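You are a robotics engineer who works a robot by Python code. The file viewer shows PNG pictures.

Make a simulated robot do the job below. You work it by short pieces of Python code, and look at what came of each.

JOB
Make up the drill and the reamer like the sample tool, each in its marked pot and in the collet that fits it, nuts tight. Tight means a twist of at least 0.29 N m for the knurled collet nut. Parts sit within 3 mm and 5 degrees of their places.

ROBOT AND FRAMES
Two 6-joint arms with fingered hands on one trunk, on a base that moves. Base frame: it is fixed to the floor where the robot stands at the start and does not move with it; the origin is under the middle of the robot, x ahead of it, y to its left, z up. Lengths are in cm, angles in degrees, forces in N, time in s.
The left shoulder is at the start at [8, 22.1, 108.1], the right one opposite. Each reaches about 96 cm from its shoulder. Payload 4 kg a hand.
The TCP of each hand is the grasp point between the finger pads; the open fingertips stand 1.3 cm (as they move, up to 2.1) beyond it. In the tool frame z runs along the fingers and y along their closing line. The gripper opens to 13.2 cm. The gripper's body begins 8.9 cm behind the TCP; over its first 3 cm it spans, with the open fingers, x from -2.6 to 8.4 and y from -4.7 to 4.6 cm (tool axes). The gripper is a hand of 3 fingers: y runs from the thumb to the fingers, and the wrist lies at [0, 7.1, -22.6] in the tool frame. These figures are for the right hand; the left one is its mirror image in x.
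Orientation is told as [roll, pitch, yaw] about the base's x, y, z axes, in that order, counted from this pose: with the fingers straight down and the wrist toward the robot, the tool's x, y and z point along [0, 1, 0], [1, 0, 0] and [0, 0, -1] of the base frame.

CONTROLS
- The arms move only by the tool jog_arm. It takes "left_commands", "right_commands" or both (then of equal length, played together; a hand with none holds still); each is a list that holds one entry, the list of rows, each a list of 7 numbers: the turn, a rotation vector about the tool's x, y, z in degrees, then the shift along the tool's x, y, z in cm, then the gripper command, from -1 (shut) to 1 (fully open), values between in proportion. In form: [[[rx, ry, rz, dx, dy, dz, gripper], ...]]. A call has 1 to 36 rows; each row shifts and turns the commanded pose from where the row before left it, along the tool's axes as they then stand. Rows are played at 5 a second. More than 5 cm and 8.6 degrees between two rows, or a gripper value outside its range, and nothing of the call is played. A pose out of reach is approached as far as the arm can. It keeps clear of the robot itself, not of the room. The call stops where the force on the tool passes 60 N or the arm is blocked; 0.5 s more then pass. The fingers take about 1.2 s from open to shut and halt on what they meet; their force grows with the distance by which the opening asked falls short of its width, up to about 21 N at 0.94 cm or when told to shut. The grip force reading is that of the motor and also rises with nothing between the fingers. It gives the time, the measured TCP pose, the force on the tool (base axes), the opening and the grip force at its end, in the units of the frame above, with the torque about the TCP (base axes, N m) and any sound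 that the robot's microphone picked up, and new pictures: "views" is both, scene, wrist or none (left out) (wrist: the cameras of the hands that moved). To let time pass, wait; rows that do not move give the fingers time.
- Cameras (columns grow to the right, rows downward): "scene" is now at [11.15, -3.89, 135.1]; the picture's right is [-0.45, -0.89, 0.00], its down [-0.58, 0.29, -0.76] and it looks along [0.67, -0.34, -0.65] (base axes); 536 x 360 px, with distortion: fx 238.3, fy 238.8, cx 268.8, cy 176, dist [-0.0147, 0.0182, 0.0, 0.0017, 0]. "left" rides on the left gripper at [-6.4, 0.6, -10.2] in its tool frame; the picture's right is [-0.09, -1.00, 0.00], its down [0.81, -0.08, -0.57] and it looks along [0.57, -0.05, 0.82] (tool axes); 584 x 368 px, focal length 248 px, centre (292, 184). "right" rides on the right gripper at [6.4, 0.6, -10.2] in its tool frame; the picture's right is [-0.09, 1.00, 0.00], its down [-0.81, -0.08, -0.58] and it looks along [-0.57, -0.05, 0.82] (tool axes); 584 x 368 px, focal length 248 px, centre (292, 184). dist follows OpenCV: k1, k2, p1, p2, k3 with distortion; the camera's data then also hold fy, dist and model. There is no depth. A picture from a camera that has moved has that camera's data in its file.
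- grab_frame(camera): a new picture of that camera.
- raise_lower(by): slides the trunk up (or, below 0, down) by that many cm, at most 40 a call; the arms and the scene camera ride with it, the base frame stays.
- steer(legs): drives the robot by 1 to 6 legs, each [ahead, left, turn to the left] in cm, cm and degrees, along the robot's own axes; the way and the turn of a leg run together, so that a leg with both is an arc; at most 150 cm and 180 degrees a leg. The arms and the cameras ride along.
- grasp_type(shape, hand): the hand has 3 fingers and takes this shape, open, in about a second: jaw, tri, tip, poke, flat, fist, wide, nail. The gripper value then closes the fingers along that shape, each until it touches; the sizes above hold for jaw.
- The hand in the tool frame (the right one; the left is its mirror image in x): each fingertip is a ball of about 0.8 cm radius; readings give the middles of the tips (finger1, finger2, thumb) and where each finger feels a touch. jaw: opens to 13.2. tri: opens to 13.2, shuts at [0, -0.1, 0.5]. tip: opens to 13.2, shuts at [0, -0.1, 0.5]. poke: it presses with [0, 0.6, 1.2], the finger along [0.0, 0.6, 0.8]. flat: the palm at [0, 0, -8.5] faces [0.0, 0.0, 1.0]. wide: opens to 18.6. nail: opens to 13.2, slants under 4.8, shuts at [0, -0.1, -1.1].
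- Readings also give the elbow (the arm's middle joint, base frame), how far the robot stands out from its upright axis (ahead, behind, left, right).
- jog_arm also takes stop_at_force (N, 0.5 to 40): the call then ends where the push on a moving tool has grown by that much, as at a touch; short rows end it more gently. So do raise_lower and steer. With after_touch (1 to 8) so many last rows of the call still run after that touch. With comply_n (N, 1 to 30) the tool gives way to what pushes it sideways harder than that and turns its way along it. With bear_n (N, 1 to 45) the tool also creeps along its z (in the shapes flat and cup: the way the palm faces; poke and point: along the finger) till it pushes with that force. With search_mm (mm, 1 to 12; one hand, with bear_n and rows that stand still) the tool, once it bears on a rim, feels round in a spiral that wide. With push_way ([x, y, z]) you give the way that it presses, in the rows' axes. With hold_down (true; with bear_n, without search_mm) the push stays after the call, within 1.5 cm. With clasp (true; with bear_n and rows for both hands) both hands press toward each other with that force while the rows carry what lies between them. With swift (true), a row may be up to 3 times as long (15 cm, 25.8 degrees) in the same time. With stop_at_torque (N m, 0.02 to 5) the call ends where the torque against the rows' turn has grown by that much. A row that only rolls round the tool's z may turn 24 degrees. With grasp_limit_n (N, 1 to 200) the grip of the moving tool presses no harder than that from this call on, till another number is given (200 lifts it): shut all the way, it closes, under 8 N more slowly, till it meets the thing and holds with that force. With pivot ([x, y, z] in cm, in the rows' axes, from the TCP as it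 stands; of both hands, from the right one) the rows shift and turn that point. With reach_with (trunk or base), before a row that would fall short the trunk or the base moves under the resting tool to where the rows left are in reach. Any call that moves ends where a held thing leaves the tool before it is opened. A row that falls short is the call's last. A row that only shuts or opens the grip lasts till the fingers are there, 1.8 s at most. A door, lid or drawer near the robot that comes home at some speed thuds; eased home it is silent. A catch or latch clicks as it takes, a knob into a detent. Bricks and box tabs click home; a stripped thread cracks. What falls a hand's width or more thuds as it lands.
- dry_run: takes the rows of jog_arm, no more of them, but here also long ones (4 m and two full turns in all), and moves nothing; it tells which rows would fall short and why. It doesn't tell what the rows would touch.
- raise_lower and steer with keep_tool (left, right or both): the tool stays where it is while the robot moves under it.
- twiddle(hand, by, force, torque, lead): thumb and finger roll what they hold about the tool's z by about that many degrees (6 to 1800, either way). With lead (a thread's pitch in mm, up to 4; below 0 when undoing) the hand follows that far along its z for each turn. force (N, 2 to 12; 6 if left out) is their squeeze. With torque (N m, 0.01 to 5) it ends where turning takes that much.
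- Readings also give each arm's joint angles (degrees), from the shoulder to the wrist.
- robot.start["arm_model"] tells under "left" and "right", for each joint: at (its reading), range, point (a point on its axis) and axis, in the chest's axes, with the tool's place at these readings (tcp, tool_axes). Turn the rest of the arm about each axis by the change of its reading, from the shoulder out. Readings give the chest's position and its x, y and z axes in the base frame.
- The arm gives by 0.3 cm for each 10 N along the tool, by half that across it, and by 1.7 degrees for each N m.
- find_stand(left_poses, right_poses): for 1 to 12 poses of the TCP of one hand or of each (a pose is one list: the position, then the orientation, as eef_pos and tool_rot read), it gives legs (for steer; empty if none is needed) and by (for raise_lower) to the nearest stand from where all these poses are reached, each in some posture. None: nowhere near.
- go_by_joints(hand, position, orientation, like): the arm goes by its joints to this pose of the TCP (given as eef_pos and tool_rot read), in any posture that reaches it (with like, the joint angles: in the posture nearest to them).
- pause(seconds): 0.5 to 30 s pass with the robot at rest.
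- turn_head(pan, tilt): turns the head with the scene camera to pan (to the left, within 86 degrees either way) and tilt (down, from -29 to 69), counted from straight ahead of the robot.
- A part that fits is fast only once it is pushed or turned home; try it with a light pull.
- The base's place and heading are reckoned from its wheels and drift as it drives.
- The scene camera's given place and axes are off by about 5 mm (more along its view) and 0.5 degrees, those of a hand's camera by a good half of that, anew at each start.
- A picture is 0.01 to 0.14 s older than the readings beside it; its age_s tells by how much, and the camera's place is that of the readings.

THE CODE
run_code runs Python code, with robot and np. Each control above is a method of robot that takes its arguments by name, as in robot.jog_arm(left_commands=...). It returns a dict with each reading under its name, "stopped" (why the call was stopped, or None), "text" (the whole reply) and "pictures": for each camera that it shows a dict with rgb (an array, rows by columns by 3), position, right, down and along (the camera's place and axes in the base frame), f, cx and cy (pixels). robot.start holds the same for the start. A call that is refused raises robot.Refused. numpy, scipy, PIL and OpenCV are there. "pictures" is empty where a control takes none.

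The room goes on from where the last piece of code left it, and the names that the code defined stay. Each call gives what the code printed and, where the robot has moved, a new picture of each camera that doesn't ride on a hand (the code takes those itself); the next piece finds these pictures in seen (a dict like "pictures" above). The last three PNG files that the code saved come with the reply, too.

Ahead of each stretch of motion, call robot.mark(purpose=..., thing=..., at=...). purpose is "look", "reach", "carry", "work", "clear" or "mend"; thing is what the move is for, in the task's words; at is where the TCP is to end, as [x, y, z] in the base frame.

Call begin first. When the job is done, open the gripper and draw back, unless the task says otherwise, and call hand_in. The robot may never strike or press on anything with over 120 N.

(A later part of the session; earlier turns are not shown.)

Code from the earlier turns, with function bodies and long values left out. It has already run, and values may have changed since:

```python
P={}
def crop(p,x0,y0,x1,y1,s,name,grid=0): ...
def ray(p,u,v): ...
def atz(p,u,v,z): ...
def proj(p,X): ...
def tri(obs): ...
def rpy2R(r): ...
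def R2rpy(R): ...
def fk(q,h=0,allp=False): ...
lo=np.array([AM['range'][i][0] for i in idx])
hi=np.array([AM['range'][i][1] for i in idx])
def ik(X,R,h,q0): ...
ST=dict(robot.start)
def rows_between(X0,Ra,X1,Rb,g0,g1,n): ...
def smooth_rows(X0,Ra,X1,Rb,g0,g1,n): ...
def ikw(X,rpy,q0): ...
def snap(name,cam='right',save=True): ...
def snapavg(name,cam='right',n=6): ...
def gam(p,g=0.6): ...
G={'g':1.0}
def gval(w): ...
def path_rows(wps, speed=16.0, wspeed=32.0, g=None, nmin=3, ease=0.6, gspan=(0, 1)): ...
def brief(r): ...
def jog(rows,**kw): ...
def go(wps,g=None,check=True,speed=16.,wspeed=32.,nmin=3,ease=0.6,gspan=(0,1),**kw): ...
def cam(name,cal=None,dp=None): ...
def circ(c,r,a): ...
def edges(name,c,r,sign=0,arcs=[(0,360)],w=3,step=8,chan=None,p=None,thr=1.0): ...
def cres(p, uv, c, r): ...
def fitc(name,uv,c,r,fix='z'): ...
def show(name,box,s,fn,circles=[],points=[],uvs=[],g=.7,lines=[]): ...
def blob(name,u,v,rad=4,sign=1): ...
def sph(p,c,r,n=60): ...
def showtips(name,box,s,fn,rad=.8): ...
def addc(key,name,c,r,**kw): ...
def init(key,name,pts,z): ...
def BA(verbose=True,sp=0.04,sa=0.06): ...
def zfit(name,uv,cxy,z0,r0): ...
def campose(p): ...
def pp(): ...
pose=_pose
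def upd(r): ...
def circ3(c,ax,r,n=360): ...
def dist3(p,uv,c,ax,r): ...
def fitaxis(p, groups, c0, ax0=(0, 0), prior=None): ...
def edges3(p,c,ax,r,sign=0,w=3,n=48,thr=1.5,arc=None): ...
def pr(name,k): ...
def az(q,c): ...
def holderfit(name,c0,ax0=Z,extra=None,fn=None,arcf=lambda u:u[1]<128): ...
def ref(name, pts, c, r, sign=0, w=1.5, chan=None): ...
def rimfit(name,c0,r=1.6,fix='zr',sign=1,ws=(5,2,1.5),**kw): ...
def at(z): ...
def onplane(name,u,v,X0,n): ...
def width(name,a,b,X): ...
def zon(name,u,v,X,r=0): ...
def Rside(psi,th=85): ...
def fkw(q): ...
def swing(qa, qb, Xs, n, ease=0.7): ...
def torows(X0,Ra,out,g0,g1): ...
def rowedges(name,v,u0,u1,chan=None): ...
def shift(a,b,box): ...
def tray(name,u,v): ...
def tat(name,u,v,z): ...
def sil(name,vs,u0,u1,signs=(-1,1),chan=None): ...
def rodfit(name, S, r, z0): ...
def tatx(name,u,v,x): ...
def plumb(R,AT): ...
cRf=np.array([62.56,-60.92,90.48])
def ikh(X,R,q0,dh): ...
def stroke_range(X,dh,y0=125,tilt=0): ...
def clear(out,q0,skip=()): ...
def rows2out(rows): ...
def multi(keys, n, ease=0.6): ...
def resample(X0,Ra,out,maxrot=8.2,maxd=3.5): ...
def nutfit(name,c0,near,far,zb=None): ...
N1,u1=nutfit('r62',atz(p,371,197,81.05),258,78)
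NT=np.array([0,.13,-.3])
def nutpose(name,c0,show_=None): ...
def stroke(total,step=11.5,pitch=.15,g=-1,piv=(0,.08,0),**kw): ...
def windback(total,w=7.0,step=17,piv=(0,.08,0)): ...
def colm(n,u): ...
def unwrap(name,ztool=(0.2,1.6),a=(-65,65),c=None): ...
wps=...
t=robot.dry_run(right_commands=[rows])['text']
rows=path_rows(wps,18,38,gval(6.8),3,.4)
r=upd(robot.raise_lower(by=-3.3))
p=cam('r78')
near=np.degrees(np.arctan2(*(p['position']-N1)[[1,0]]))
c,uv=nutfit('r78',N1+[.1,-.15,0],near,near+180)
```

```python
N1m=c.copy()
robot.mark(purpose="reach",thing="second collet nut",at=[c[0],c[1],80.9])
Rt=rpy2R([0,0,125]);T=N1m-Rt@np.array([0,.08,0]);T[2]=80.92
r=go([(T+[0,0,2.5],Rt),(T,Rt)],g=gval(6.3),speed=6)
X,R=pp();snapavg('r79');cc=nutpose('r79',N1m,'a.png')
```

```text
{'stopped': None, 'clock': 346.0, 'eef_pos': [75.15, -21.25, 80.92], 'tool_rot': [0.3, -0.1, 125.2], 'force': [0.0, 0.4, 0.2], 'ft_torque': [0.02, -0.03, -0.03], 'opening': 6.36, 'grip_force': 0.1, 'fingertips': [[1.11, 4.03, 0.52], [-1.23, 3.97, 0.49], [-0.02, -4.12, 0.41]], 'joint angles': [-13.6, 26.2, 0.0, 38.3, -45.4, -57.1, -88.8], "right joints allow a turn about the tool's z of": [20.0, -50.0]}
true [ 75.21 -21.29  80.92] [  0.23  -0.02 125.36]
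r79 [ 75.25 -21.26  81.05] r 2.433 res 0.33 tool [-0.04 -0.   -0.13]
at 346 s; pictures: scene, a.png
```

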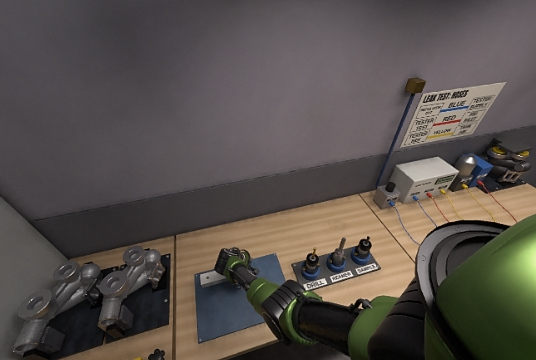

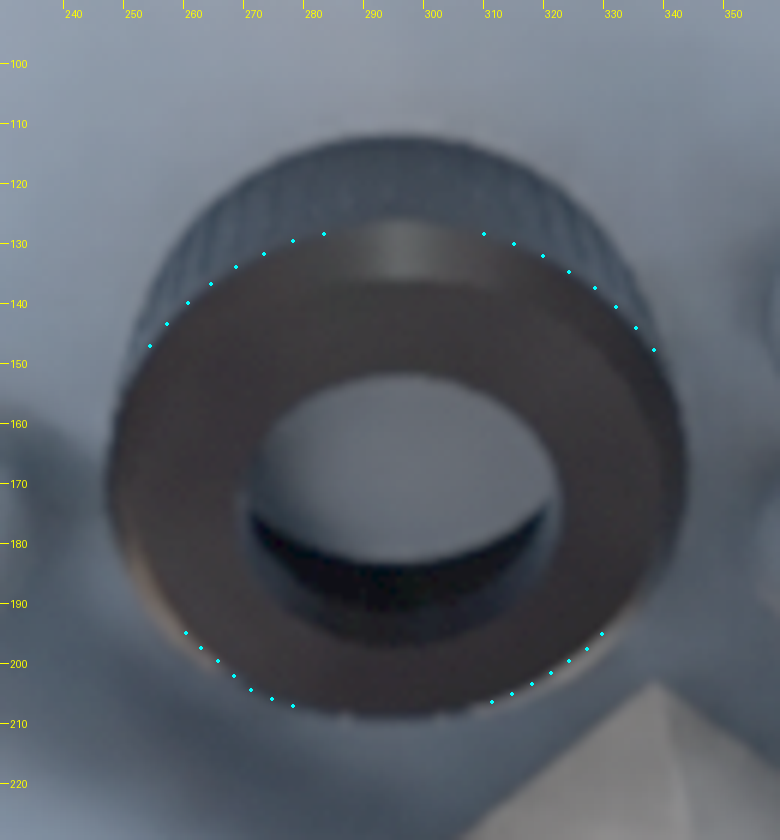

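```python
robot.mark(purpose="carry",thing="second collet nut",at=[cRf[0],cRf[1],90.9])
r=jog([[0,0,0,0,0,0,-1]],grasp_limit_n=12)
assert 3.9<r['right_opening']<4.8
X,R=pose()
H=np.r_[cRf[:2],102.4]-Rt@np.array([0,.08,0])
wps=[(X+[0,0,3.5],Rt),([73.8,-28,94],Rt),([69.5,-46,103.2],Rt),([64,-58,103.4],Rt),(H,Rt)]
rows=path_rows(wps,15,32,-1,3,.6);print(len(rows));clear(rows2out(rows),ST['right_joint angles'],skip=('table',))
r=go(wps,g=-1,speed=15)
X,R=pp();snapavg('r80');show('r80',(0,0,584,368),2,'a.png',points=[np.r_[cRf[:2],99.1],cRf])
```

```text
{'stopped': None, 'clock': 347.7, 'eef_pos': [75.16, -21.29, 80.89], 'tool_rot': [0.3, -0.1, 125.2], 'force': [-0.6, 0.1, 0.1], 'mean force': [0.0, 0.06, -0.08], 'ft_torque': [0.03, 0.02, -0.02], 'opening': 4.37, 'grip_force': 12.3, 'fingertips': [[1.09, 2.88, 0.49], [-1.25, 2.81, 0.45], [-0.08, -3.0, 0.32]], 'touch': [[0.87, 2.39, 0.52], [-0.88, 2.31, 0.48], [-0.04, -2.42, 0.26]], 'joint angles': [-13.5, 26.3, 0.0, 38.2, -45.4, -57.1, -88.7], "right joints allow a turn about the tool's z of": [20.0, -50.0]}
18
ik err 0.0 {'drill': (4.2, 12), 'reamer': (2.9, 17), 'sample': (11.1, 17), 'hD': (11.7, 11), 'hR': (10.8, 17), 'hS': (13.2, 17), 'blk': (1.1, 0)} [  39.   12.    0.   96.  -11.  -70. -163.]
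{'stopped': None, 'clock': 351.9, 'eef_pos': [62.45, -61.1, 102.55], 'tool_rot': [0.0, 0.2, 124.8], 'force': [-0.2, 0.6, -1.9], 'ft_torque': [0.0, -0.01, -0.03], 'opening': 4.33, 'grip_force': 12.3, 'fingertips': [[1.09, 2.88, 0.49], [-1.25, 2.81, 0.45], [-0.08, -3.0, 0.32]], 'touch': [[0.92, 2.39, 0.51], [-0.95, 2.31, 0.35], [0.06, -2.36, 0.2]], 'joint angles': [38.7, 11.6, 0.0, 97.1, -11.2, -69.9, -163.4], "right joints allow a turn about the tool's z of": [90.0, 0.0]}
true [ 62.46 -61.1  102.54] [ -0.13   0.24 124.86]
at 352 s; pictures: scene, a.png
```

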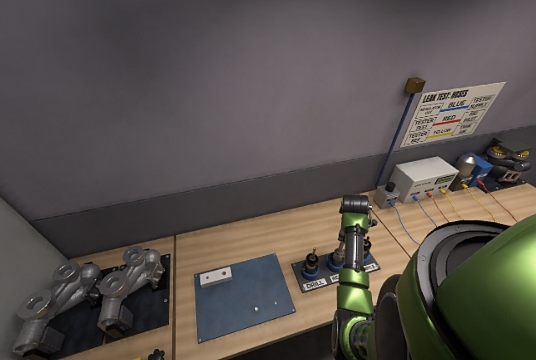

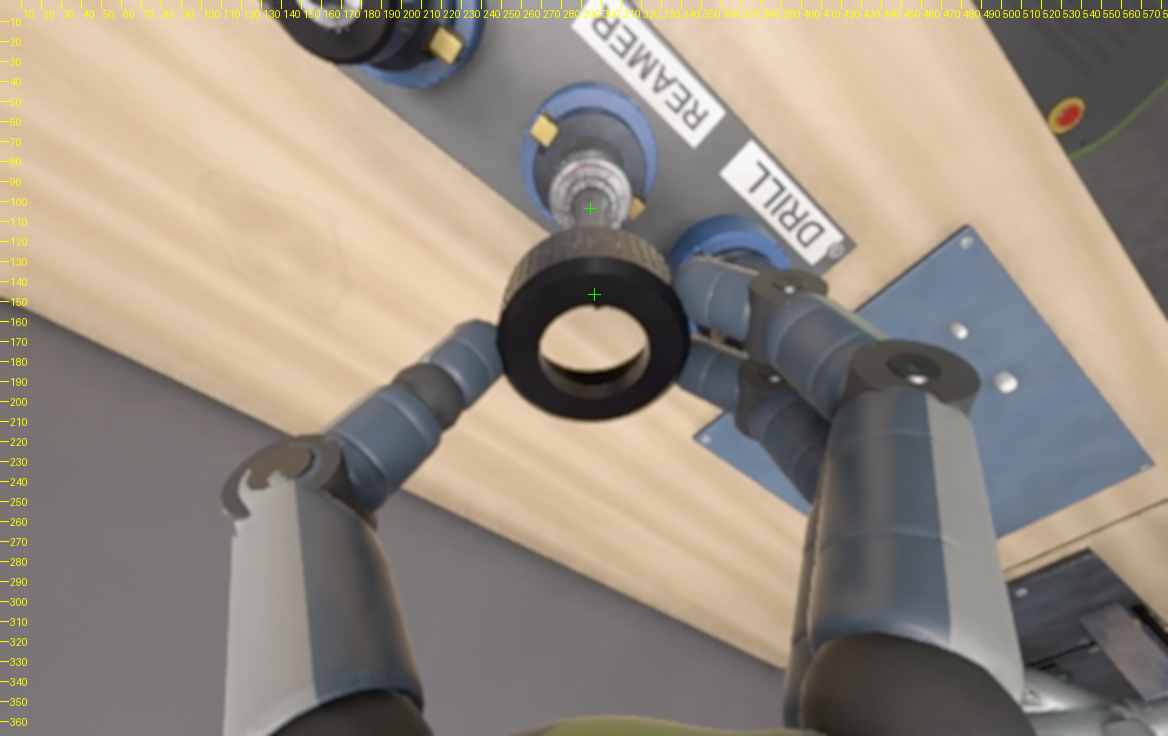

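```python
X,R=P['r80']['X'],P['r80']['R']
cn=nutpose('r80',X+R@np.array([0,.08,-.15]))
show('r80',(250,40,345,210),6,'a.png',circles=[(np.r_[cRf[:2],89.3],2.0),(np.r_[cRf[:2],90.48],1.22),(np.r_[cRf[:2],99.1],.8),(np.r_[cRf[:2],82.5],4.0),(cn,1.36)],g=.6)
show('r80',(250,40,345,210),6,'b.png',g=.6)
```

```text
r80 [ 62.55 -61.01 102.69] r 2.482 res 0.27 tool [-0.13  0.02 -0.15]
at 352 s; pictures: a.png, b.png
```

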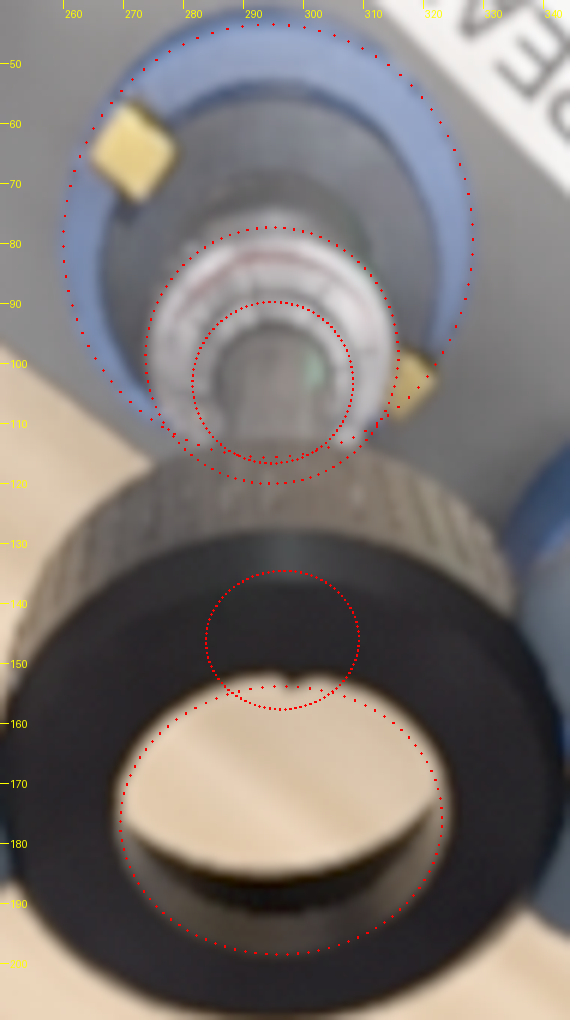

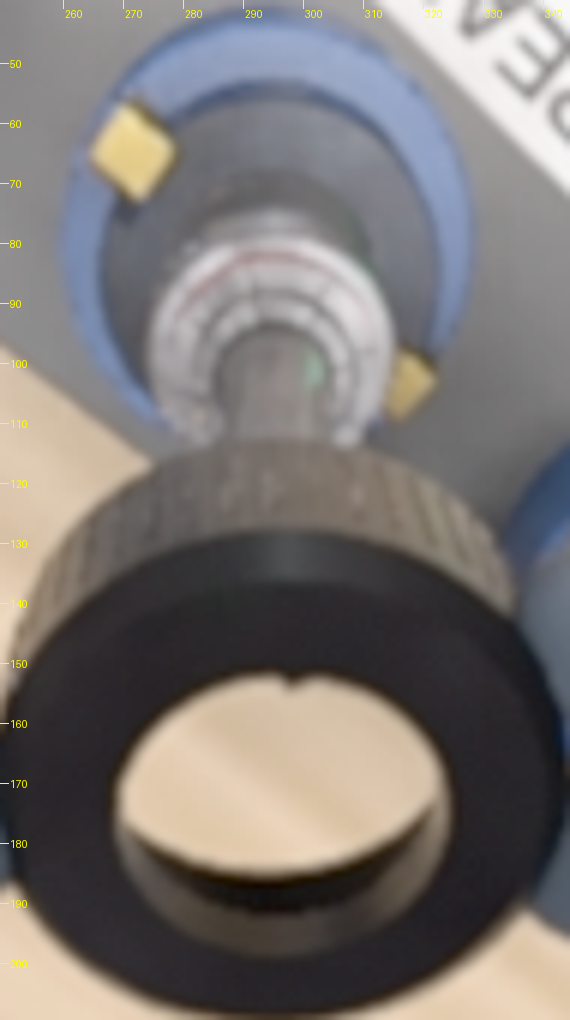

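```python
robot.mark(purpose="carry",thing="second collet nut",at=[cRf[0],cRf[1],90.9])
X,R=pose()
A=np.r_[X[:2]+[0.0,.1],101.3];B=np.r_[A[:2],93.4]
r=go([(A,Rt),(B,Rt)],g=-1,speed=3,ease=.3,stop_at_force=3)
X,R=pp();snapavg('r81');show('r81',(200,40,400,368),3,'a.png',circles=[(np.r_[cRf[:2],99.1],.8),(np.r_[cRf[:2],82.5],4.0)],g=.6)
cn=nutpose('r81',X+R@np.array([0,.08,-.15]))
```

```text
{'stopped': None, 'clock': 356.1, 'eef_pos': [62.39, -60.81, 93.11], 'tool_rot': [0.1, 0.3, 124.8], 'force': [0.1, 0.4, -0.5], 'ft_torque': [0.02, 0.04, 0.03], 'opening': 4.33, 'grip_force': 11.3, 'fingertips': [[1.09, 2.88, 0.49], [-1.25, 2.81, 0.45], [-0.08, -3.0, 0.32]], 'touch': [[0.9, 2.32, 0.48], [-1.01, 2.36, 0.39], [0.02, -2.4, 0.2]], 'joint angles': [38.5, 10.2, 0.0, 83.3, -13.1, -55.1, -159.5], "right joints allow a turn about the tool's z of": [130.0, 0.0]}
true [ 62.62 -60.91  93.19] [  0.02   0.26 124.96]
r81 [ 62.72 -60.82  93.34] r 2.487 res 0.16 tool [-0.14  0.02 -0.15]
at 356 s; pictures: scene, a.png
```

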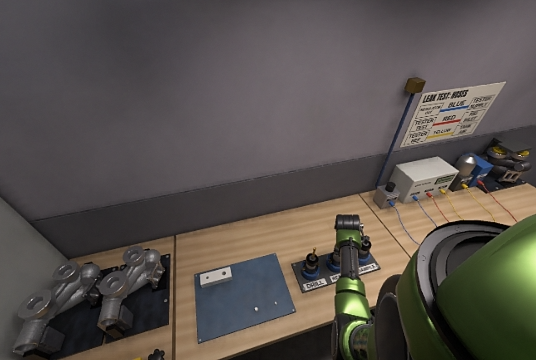

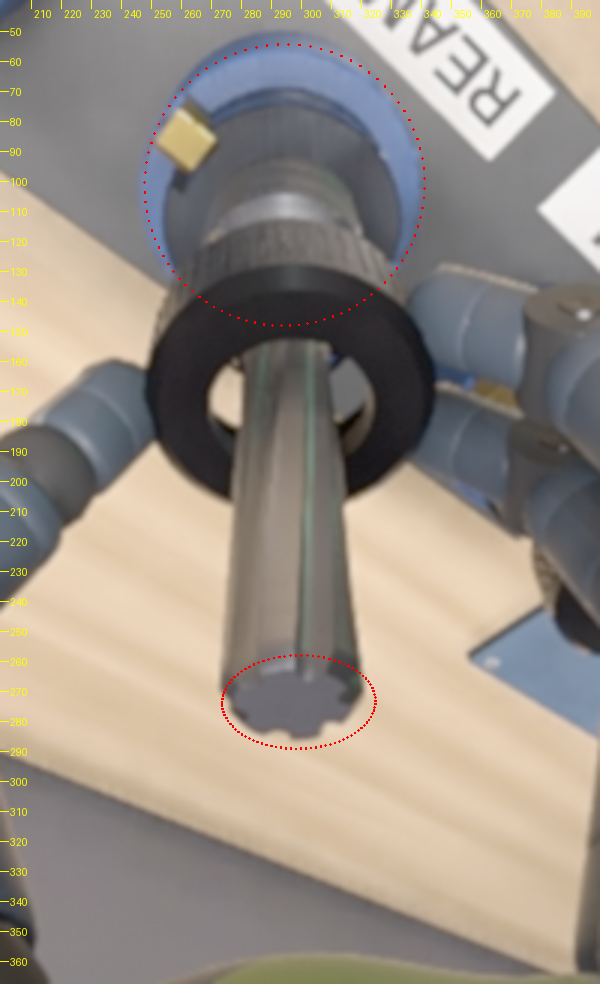

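```python
robot.mark(purpose="carry",thing="second collet nut",at=[cRf[0],cRf[1],90.8])
rows=[[0,0,0,.07,-.03,.3,-1],[0,0,0,.07,-.03,.45,-1],[0,0,0,0,0,.45,-1],[0,0,0,0,0,.35,-1]]+[[0,0,0,0,0,.15,-1]]*7
r=jog(rows,stop_at_force=2.5)
X,R=pp();snapavg('r82');show('r82',(200,40,400,368),3,'a.png',circles=[(np.r_[cRf[:2],99.1],.8),(np.r_[cRf[:2],82.5],4.0)],g=.6)
cn=nutpose('r82',X+R@np.array([0,.08,-.2]),'b.png')
```

```text
{'stopped': "stopped in row 11 (right hand): the force on the tool changed by as much as was asked; the commanded pose now lies on the row's line, as far along as the tool got", 'clock': 358.8, 'eef_pos': [62.45, -60.87, 91.08], 'tool_rot': [0.0, 0.3, 124.8], 'force': [1.0, 2.2, -1.8], 'ft_torque': [0.02, -0.03, 0.02], 'opening': 4.32, 'grip_force': 12.0, 'fingertips': [[1.09, 2.88, 0.49], [-1.25, 2.81, 0.45], [-0.08, -3.0, 0.32]], 'touch': [[0.98, 2.37, 0.49], [-0.87, 2.3, 0.61], [0.05, -2.41, 0.17]], 'joint angles': [38.7, 10.6, 0.0, 79.3, -13.6, -51.5, -158.7], "right joints allow a turn about the tool's z of": [340.0, 0.0], 'stopped in row 11 (right hand)': "the force on the tool changed by as much as was asked; the commanded pose now lies on the row's line, as far along as the tool got"}
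true [ 62.46 -60.94  91.01] [ -0.06   0.25 124.88]
r82 [ 62.53 -60.86  91.21] r 2.496 res 0.12 tool [-0.11  0.02 -0.2 ]
at 359 s; pictures: scene, a.png, b.png
```

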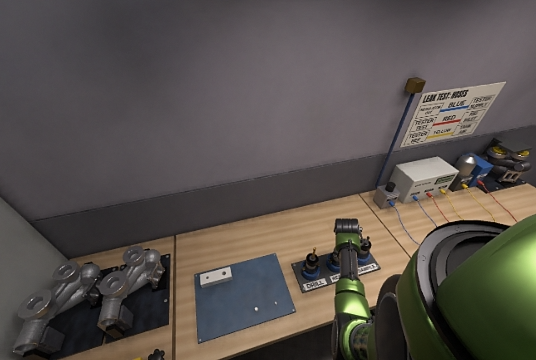

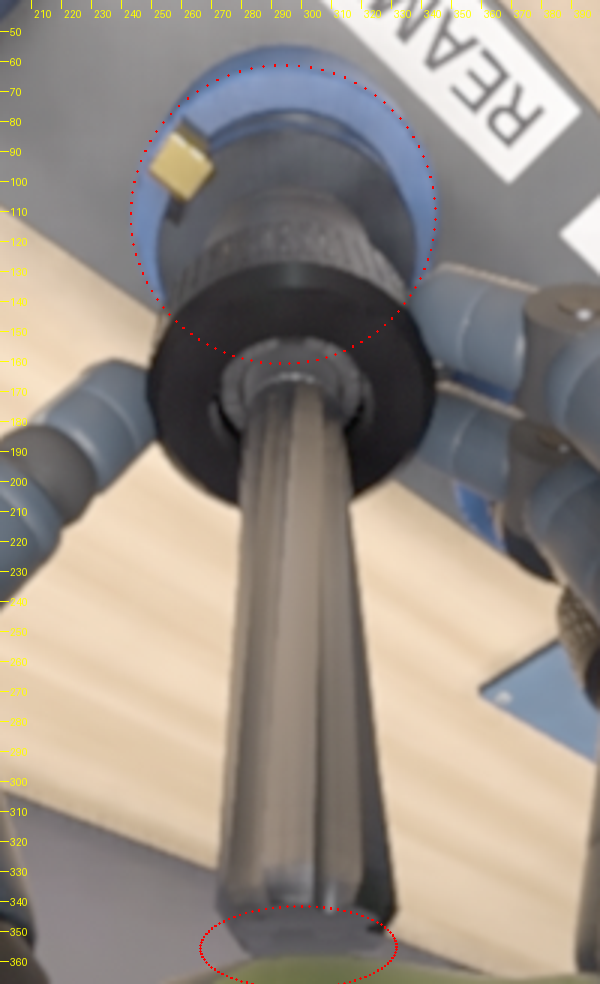

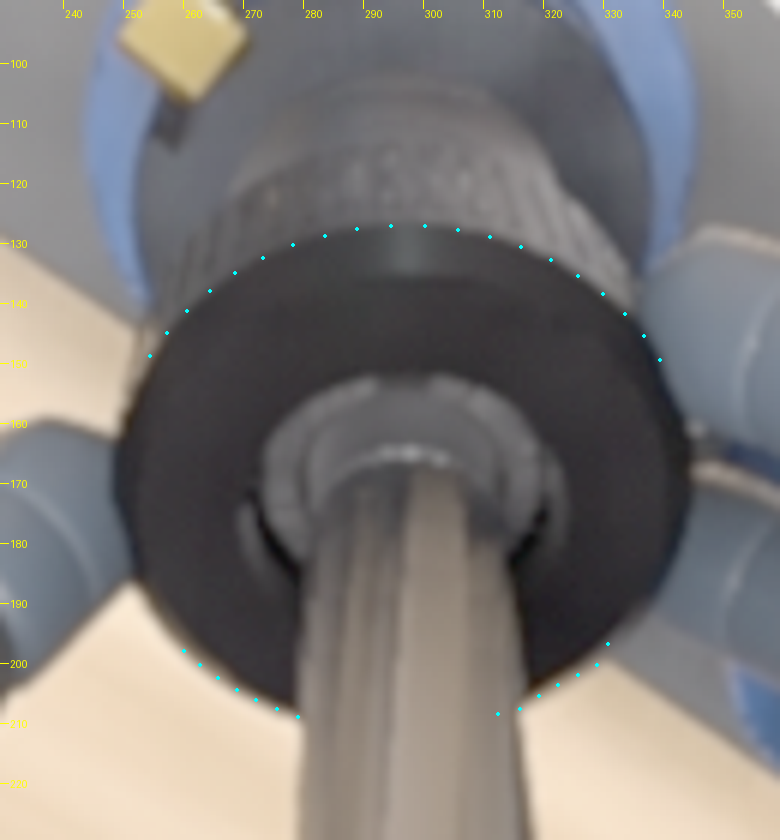

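```python
robot.mark(purpose="carry",thing="second collet nut",at=[cRf[0],cRf[1],90.75])
rows=[[0,0,0,-.05,.03,.05,-1]]+[[0,0,0,0,0,.07,-1]]*4+[[0,0,0,0,0,0,-1]]*2
r=jog(rows,stop_at_force=5)
X,R=pp();snapavg('r83');show('r83',(200,40,400,368),3,'a.png',circles=[(np.r_[cRf[:2],99.1],.8),(np.r_[cRf[:2],82.5],4.0)],g=.6)
cn=nutpose('r83',X+R@np.array([0,.08,-.2]),'b.png')
```

```text
{'stopped': None, 'clock': 360.5, 'eef_pos': [62.43, -60.9, 90.83], 'tool_rot': [0.0, 0.0, 124.8], 'force': [3.3, 0.5, 0.6], 'mean force': [3.24, 0.67, 0.37], 'ft_torque': [0.06, 0.07, 0.01], 'opening': 4.27, 'grip_force': 12.3, 'fingertips': [[1.12, 2.81, 0.45], [-1.25, 2.81, 0.45], [0.03, -3.06, 0.45]], 'touch': [[0.87, 2.3, 0.48], [-0.94, 2.26, 0.44], [0.03, -2.46, 0.31]], 'joint angles': [38.7, 10.7, 0.0, 78.7, -13.6, -51.3, -158.6], "right joints allow a turn about the tool's z of": [340.0, 0.0]}
true [ 62.53 -60.91  90.8 ] [ -0.06   0.05 124.87]
r83 [ 62.68 -60.86  91.  ] r 2.452 res 0.2 tool [-0.15 -0.04 -0.2 ]
at 361 s; pictures: scene, a.png, b.png
```

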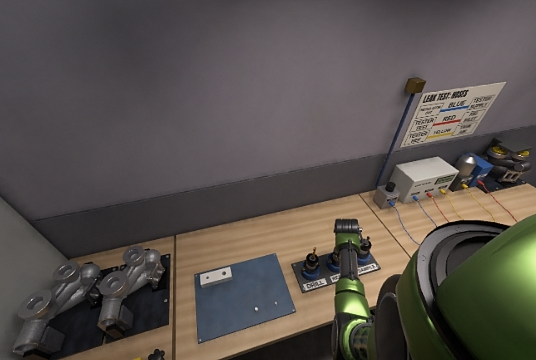

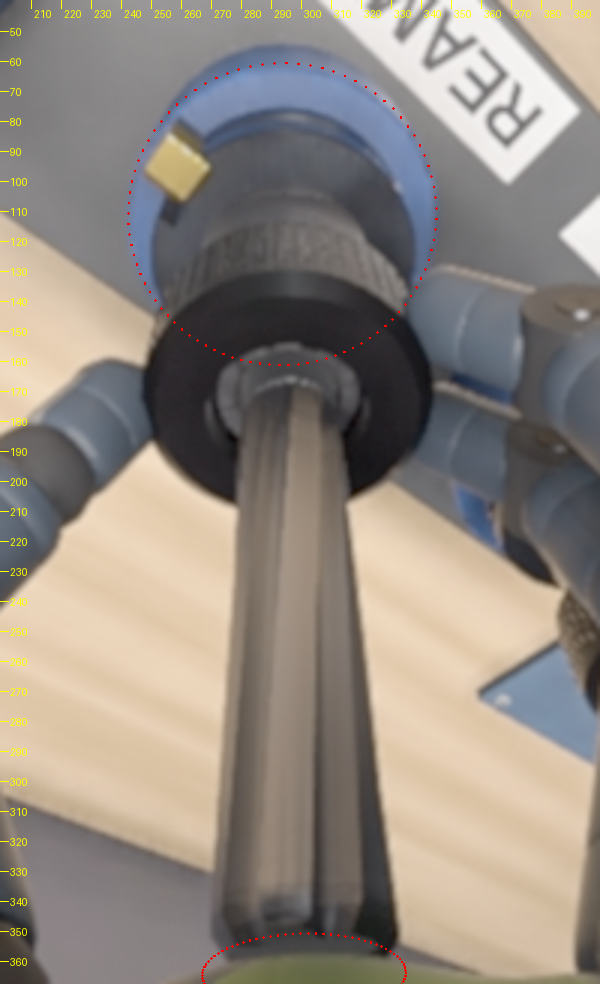

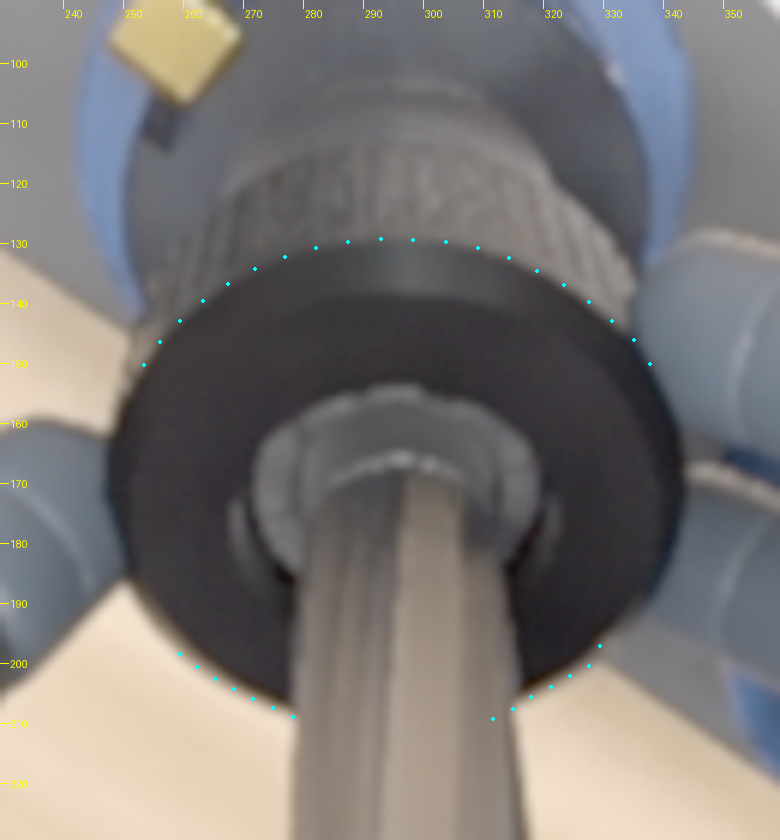

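```python
robot.mark(purpose="work",thing="reamer's collet nut",at=[cRf[0],cRf[1],90.7])
total=330;n=31;w=np.r_[.3,.6,.8,np.ones(n-5),.8,.4];w=w/w.sum()*total
rows=[[0,0,0,-.07,-.03,.07,-1]]+[[0,0,float(a),0,0,float(a*.05/360),-1] for a in w]
t=robot.dry_run(right_commands=[rows])['text'];print(t)
assert 'every row is in reach' in t
r=jog(rows,pivot=[-.03,.02,0],stop_at_torque=.15)
X,R=pp();snapavg('r84');show('r84',(200,40,400,368),3,'a.png',g=.6)
cn=nutpose('r84',X+R@np.array([0,.08,-.1]),'b.png')
```

```text
every row is in reach
right fingertips at the last pose, as now bent (base frame): [[59.3, -60.8, 90.1], [60.4, -58.6, 90.1], [65.2, -62.2, 90.2]]
{'stopped': None, 'clock': 367.5, 'eef_pos': [62.52, -60.94, 90.64], 'tool_rot': [0.0, -0.3, 155.2], 'force': [-0.5, 0.9, 0.0], 'ft_torque': [0.02, 0.02, 0.06], 'opening': 4.28, 'grip_force': 12.0, 'fingertips': [[1.12, 2.81, 0.45], [-1.25, 2.81, 0.45], [-0.05, -2.99, 0.4]], 'touch': [[0.86, 2.35, 0.49], [-0.93, 2.33, 0.56], [-0.04, -2.4, 0.26]], 'joint angles': [43.4, 11.1, 0.0, 78.1, 15.2, -51.9, 156.0], "right joints allow a turn about the tool's z of": [10.0, -340.0]}
true [ 62.42 -60.9   90.63] [ -0.2   -0.22 155.28]
r84 [ 62.54 -60.68  90.73] r 2.472 res 0.19 tool [-0.24 -0.01 -0.1 ]
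at 367 s; pictures: scene, a.png, b.png
```

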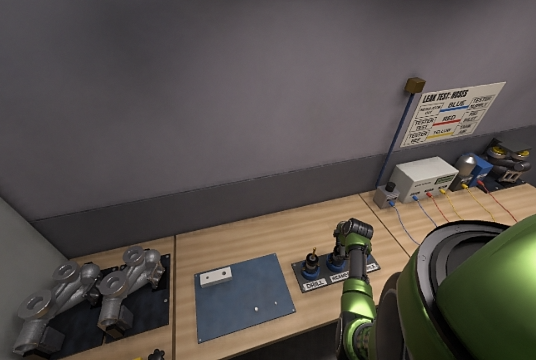

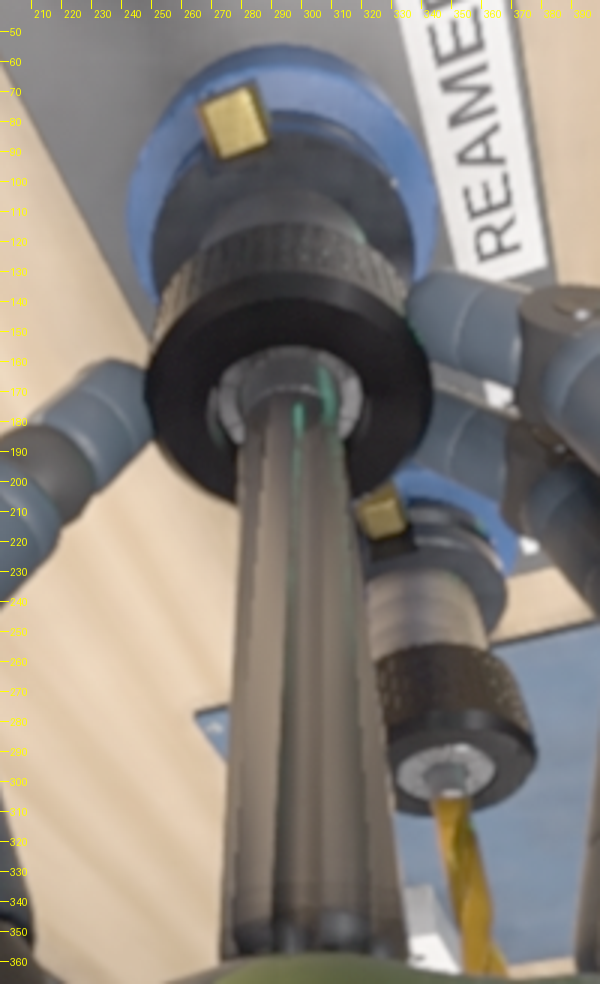

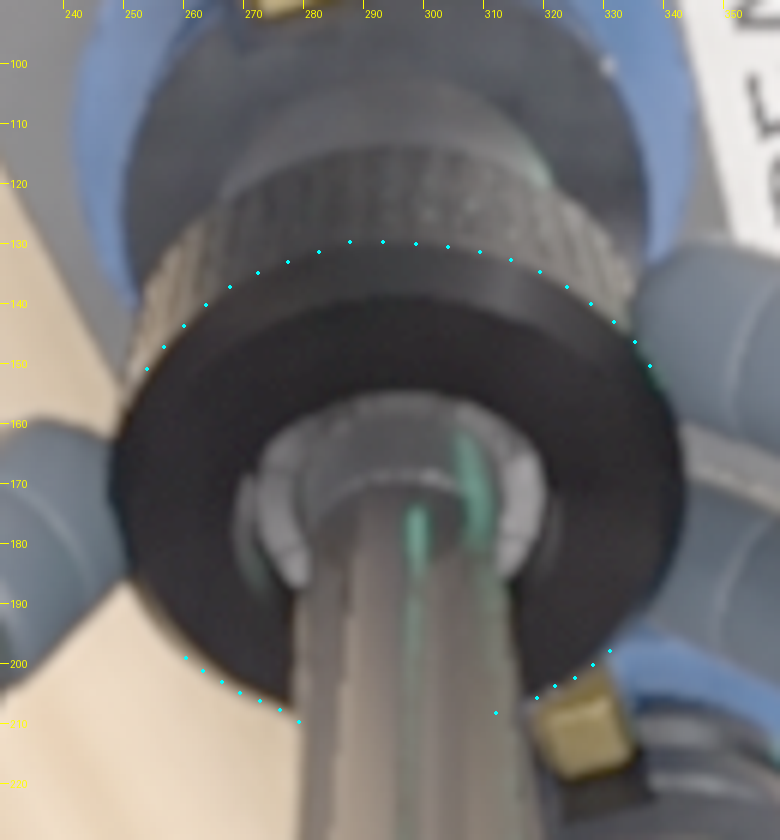

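```python
show('r81',(260,245,340,300),10,'a.png',g=.45);show('r82',(255,320,345,368),10,'b.png',g=.45);show('r84',(255,320,345,368),10,'c.png',g=.45)
for n,v,x0 in (('r81',263,-.1),('r82',341.5,-.1),('r83',351,-.12)):
    p=cam(n);X,R=P[n]['X'],P[n]['R'];o,d=ray(p,298,v);o=R.T@(o-X);d=R.T@d
    t=(x0+.65-o[0])/d[0];q=o+t*d;print(n,q,X[2]-q[2],o)
```

```text
r81 [ 0.55  0.02 -5.85] 99.0440003151107 [  6.83   0.44 -10.63]
r82 [ 0.55 -0.04 -8.03] 99.03785344748849 [  6.83   0.44 -10.63]
r83 [ 0.53 -0.05 -8.22] 99.01462492642415 [  6.83   0.44 -10.63]
at 367 s; pictures: a.png, b.png, c.png
```

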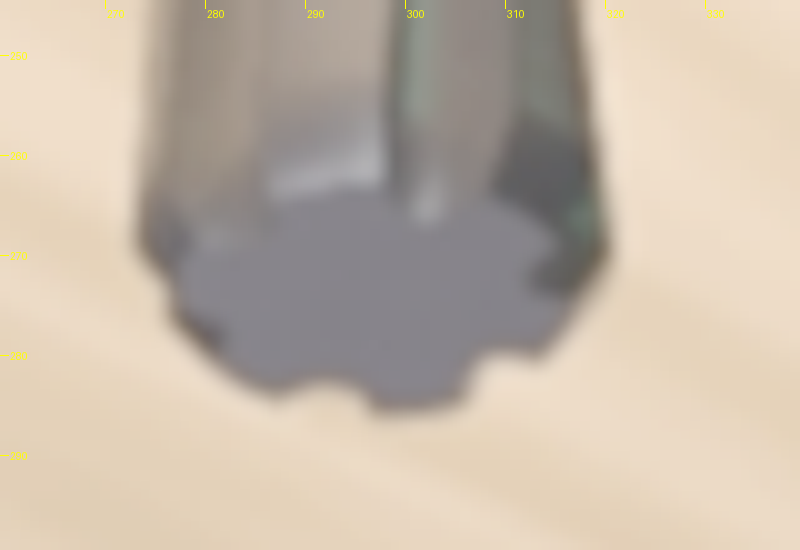

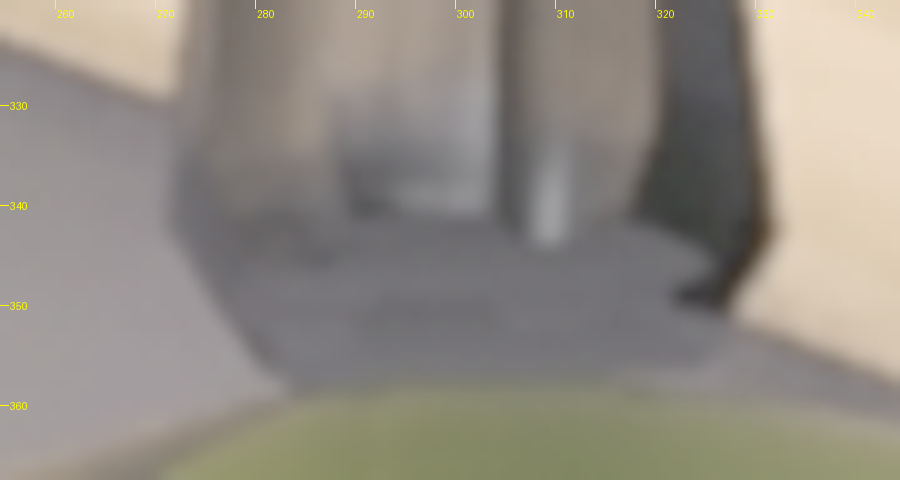

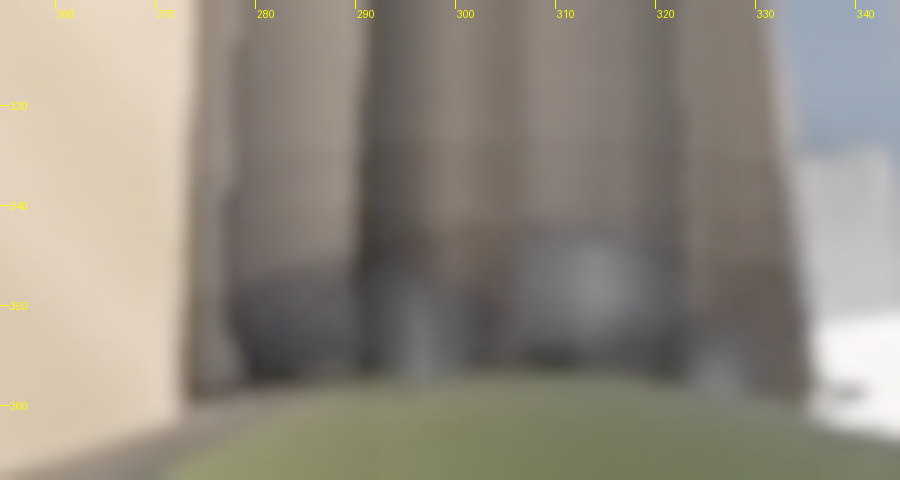

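```python
robot.mark(purpose="work",thing="reamer's collet nut",at=[cRf[0],cRf[1],90.65])
PIV=[-.03,.02,0]
def windback2(total,w=7.0,step=17,up=.15):
    n=int(np.ceil(abs(total)/step))+2;ww=np.r_[.3,.7,np.ones(n-4),.7,.3];ww=ww/ww.sum()*total
    gs=np.r_[np.full(n-3,w),w-.3,w-.7,w-1.1];dz=np.zeros(n);dz[0]=-up;dz[-2:]=up/2
    rows=[[0,0,0,0,0,0,gval(w-.8)]]+[[0,0,-float(a),0,0,float(z),gval(x)] for a,x,z in zip(ww,gs,dz)]
    return jog(rows,pivot=PIV)
r=windback2(330)
X,R=pp();snapavg('r85');cn=nutpose('r85',np.r_[X[:2],90.85])
show('r85',(200,40,400,368),3,'a.png',g=.6)
```

```text
{'stopped': None, 'clock': 373.5, 'eef_pos': [62.47, -60.98, 90.65], 'tool_rot': [0.1, -0.1, 124.8], 'force': [-0.8, 0.2, -0.6], 'ft_torque': [-0.01, 0.0, -0.01], 'opening': 5.87, 'grip_force': 0.0, 'fingertips': [[1.2, 3.64, 0.55], [-1.23, 3.71, 0.54], [0.01, -3.79, 0.4]], 'joint angles': [38.7, 10.8, 0.0, 78.3, -13.7, -51.1, -158.5], "right joints allow a turn about the tool's z of": [340.0, -10.0]}
true [ 62.53 -60.98  90.58] [  0.08   0.02 124.86]
r85 [ 62.73 -60.9   90.85] r 2.437 res 0.2 tool [-0.21 -0.05 -0.27]
at 374 s; pictures: scene, a.png
```

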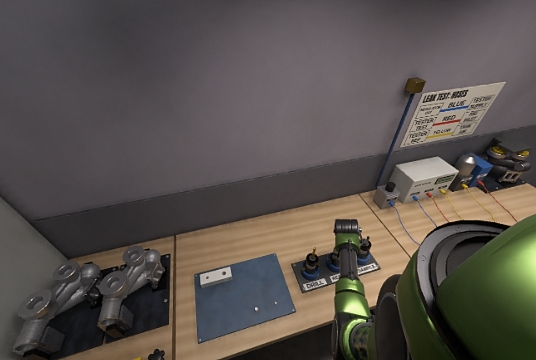

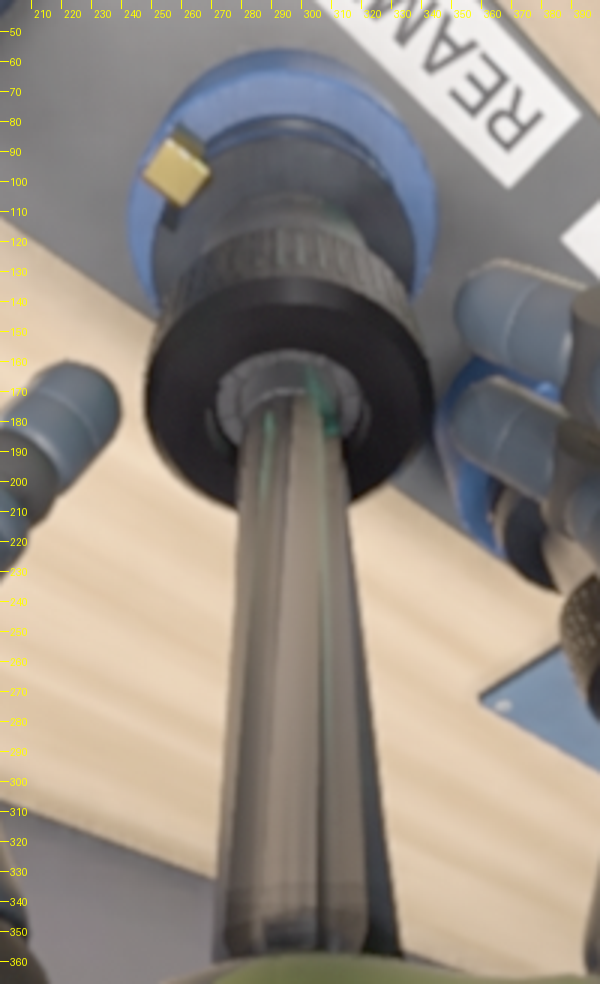

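```python
robot.mark(purpose="work",thing="reamer's collet nut",at=[cRf[0],cRf[1],90.65])
r=jog([[0,0,0,-.08,-.04,-.08,gval(5.3)],[0,0,0,0,0,0,-1]],grasp_limit_n=12)
assert np.linalg.norm(r['right_force'])<8
r=stroke(330,pitch=.1,piv=PIV,stop_at_torque=.15)
X,R=pp();snapavg('r86');show('r86',(200,40,400,368),3,'a.png',g=.6)
assert r['stopped'] is None and np.linalg.norm(r['right_force'])<8
def windback3(total,w=7.0,step=17,up=.15,down=.06):
    n=int(np.ceil(abs(total)/step))+2;ww=np.r_[.3,.7,np.ones(n-4),.7,.3];ww=ww/ww.sum()*total
    gs=np.r_[np.full(n-3,w),w-.3,w-.7,w-1.1];dz=np.zeros(n);dz[0]=-up;dz[-2:]=down/2
    rows=[[0,0,0,0,0,0,gval(w-.8)]]+[[0,0,-float(a),0,0,float(z),gval(x)] for a,x,z in zip(ww,gs,dz)]
    return jog(rows,pivot=PIV)
r=windback3(330)
r=jog([[0,0,0,0,0,0,-1]],grasp_limit_n=12)
assert np.linalg.norm(r['right_force'])<8
r=stroke(330,pitch=.1,piv=PIV,stop_at_torque=.15)
X,R=pp();snapavg('r87');show('r87',(200,40,400,368),3,'b.png',g=.6)
```

```text
{'stopped': None, 'clock': 375.3, 'eef_pos': [62.49, -60.86, 90.7], 'tool_rot': [0.1, -0.1, 124.8], 'force': [1.3, -1.7, 0.3], 'ft_torque': [0.02, 0.03, 0.01], 'opening': 4.31, 'grip_force': 12.2, 'fingertips': [[1.18, 2.86, 0.52], [-1.31, 2.89, 0.54], [-0.02, -3.11, 0.42]], 'touch': [[0.92, 2.43, 0.49], [-1.06, 2.3, 0.52], [0.13, -2.35, 0.42]], 'joint angles': [38.6, 10.8, 0.0, 78.5, -13.7, -51.3, -158.5], "right joints allow a turn about the tool's z of": [340.0, -10.0]}
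{'stopped': None, 'clock': 382.6, 'eef_pos': [62.43, -60.94, 90.6], 'tool_rot': [0.0, -0.2, 155.2], 'force': [0.6, -0.5, -0.3], 'ft_torque': [0.02, 0.02, 0.03], 'opening': 4.26, 'grip_force': 12.1, 'fingertips': [[1.18, 2.86, 0.52], [-1.31, 2.89, 0.54], [0.06, -2.97, 0.37]], 'touch': [[0.95, 2.47, 0.55], [-0.99, 2.35, 0.43], [0.08, -2.42, 0.29]], 'joint angles': [43.3, 11.1, 0.0, 78.1, 14.8, -51.7, 156.5], "right joints allow a turn about the tool's z of": [10.0, -340.0]}
true [ 62.55 -60.9   90.63] [ -0.16  -0.29 154.98]
{'stopped': None, 'clock': 388.7, 'eef_pos': [62.46, -60.81, 90.77], 'tool_rot': [0.2, 0.0, 124.8], 'force': [-0.7, 0.0, -0.2], 'ft_torque': [-0.01, 0.02, 0.03], 'opening': 5.88, 'grip_force': 0.0, 'fingertips': [[1.25, 3.74, 0.55], [-1.14, 3.71, 0.5], [0.01, -3.82, 0.4]], 'joint angles': [38.5, 10.8, 0.0, 78.8, -13.8, -51.5, -158.4], "right joints allow a turn about the tool's z of": [340.0, -10.0]}
{'stopped': None, 'clock': 390.2, 'eef_pos': [62.43, -60.86, 90.76], 'tool_rot': [0.2, -0.1, 124.8], 'force': [1.1, -2.0, -0.3], 'mean force': [0.05, -0.26, 0.08], 'ft_torque': [0.03, 0.03, -0.06], 'opening': 4.33, 'grip_force': 12.2, 'fingertips': [[1.24, 2.91, 0.44], [-1.18, 2.92, 0.53], [-0.07, -3.18, 0.4]], 'touch': [[0.98, 2.29, 0.55], [-0.93, 2.4, 0.46], [-0.09, -2.52, 0.39]], 'joint angles': [38.5, 10.8, 0.0, 78.8, -13.8, -51.7, -158.5], "right joints allow a turn about the tool's z of": [340.0, -10.0]}
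{'stopped': None, 'clock': 396.8, 'eef_pos': [62.48, -60.88, 90.77], 'tool_rot': [-0.2, 0.1, 154.8], 'force': [-2.2, -0.9, 0.7], 'ft_torque': [-0.06, -0.08, 0.04], 'opening': 4.32, 'grip_force': 11.9, 'fingertips': [[1.08, 2.73, 0.52], [-1.21, 2.78, 0.47], [-0.07, -3.18, 0.4]], 'touch': [[1.03, 2.22, 0.48], [-1.03, 2.3, 0.47], [-0.14, -2.4, 0.61]], 'joint angles': [43.4, 10.9, 0.0, 78.6, 14.9, -51.8, 156.7], "right joints allow a turn about the tool's z of": [10.0, -340.0]}
true [ 62.53 -60.96  90.77] [ -0.35   0.04 154.73]
at 397 s; pictures: scene, a.png, b.png
```

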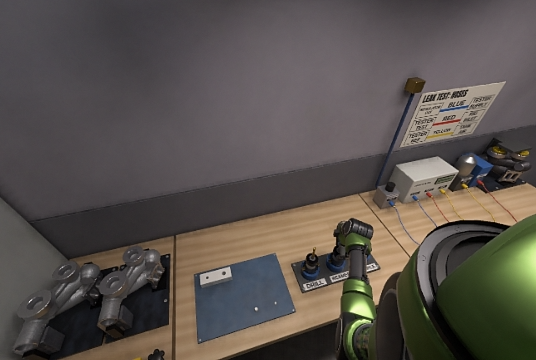

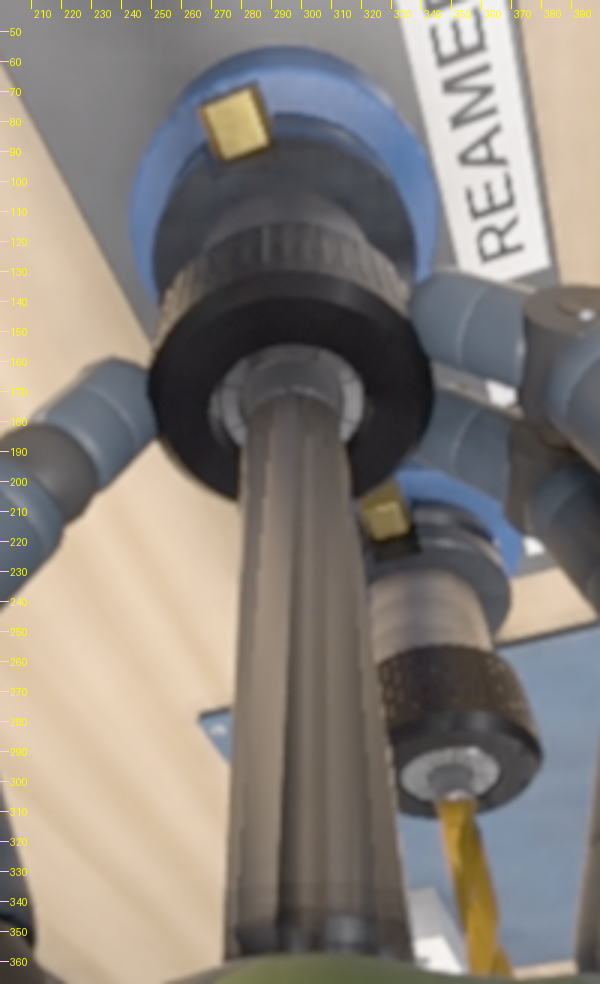

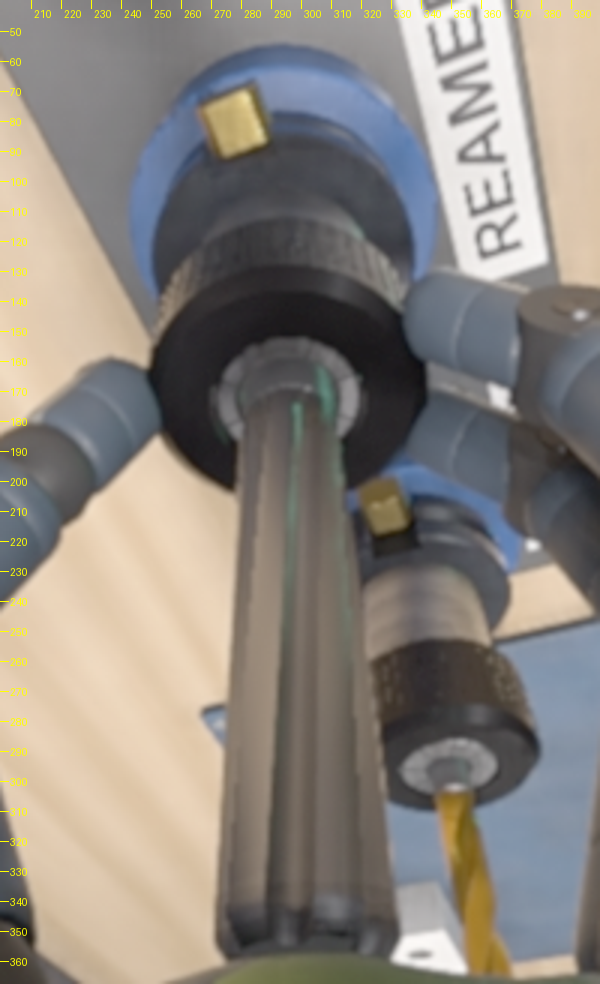

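```python
robot.mark(purpose="work",thing="reamer's collet nut",at=[cRf[0],cRf[1],90.62])
r=windback3(330,up=.05,down=.17)
X,R=pp();snapavg('r88');cn=nutpose('r88',np.r_[X[:2],90.58])
show('r88',(200,40,400,368),3,'a.png',g=.6)
```

```text
{'stopped': None, 'clock': 403.5, 'eef_pos': [62.48, -60.75, 90.6], 'tool_rot': [0.2, -0.1, 124.8], 'force': [0.3, -1.0, 0.5], 'ft_torque': [-0.03, 0.0, -0.01], 'opening': 5.95, 'grip_force': 0.0, 'fingertips': [[1.26, 3.83, 0.45], [-1.2, 3.76, 0.5], [0.08, -3.85, 0.39]], 'joint angles': [38.5, 10.9, 0.0, 78.4, -13.9, -51.3, -158.2], "right joints allow a turn about the tool's z of": [340.0, -10.0]}
true [ 62.5  -60.85  90.72] [  0.03  -0.04 124.76]
r88 [ 62.74 -60.83  90.58] r 2.452 res 0.17 tool [-0.2  -0.12  0.14]
at 404 s; pictures: scene, a.png
```

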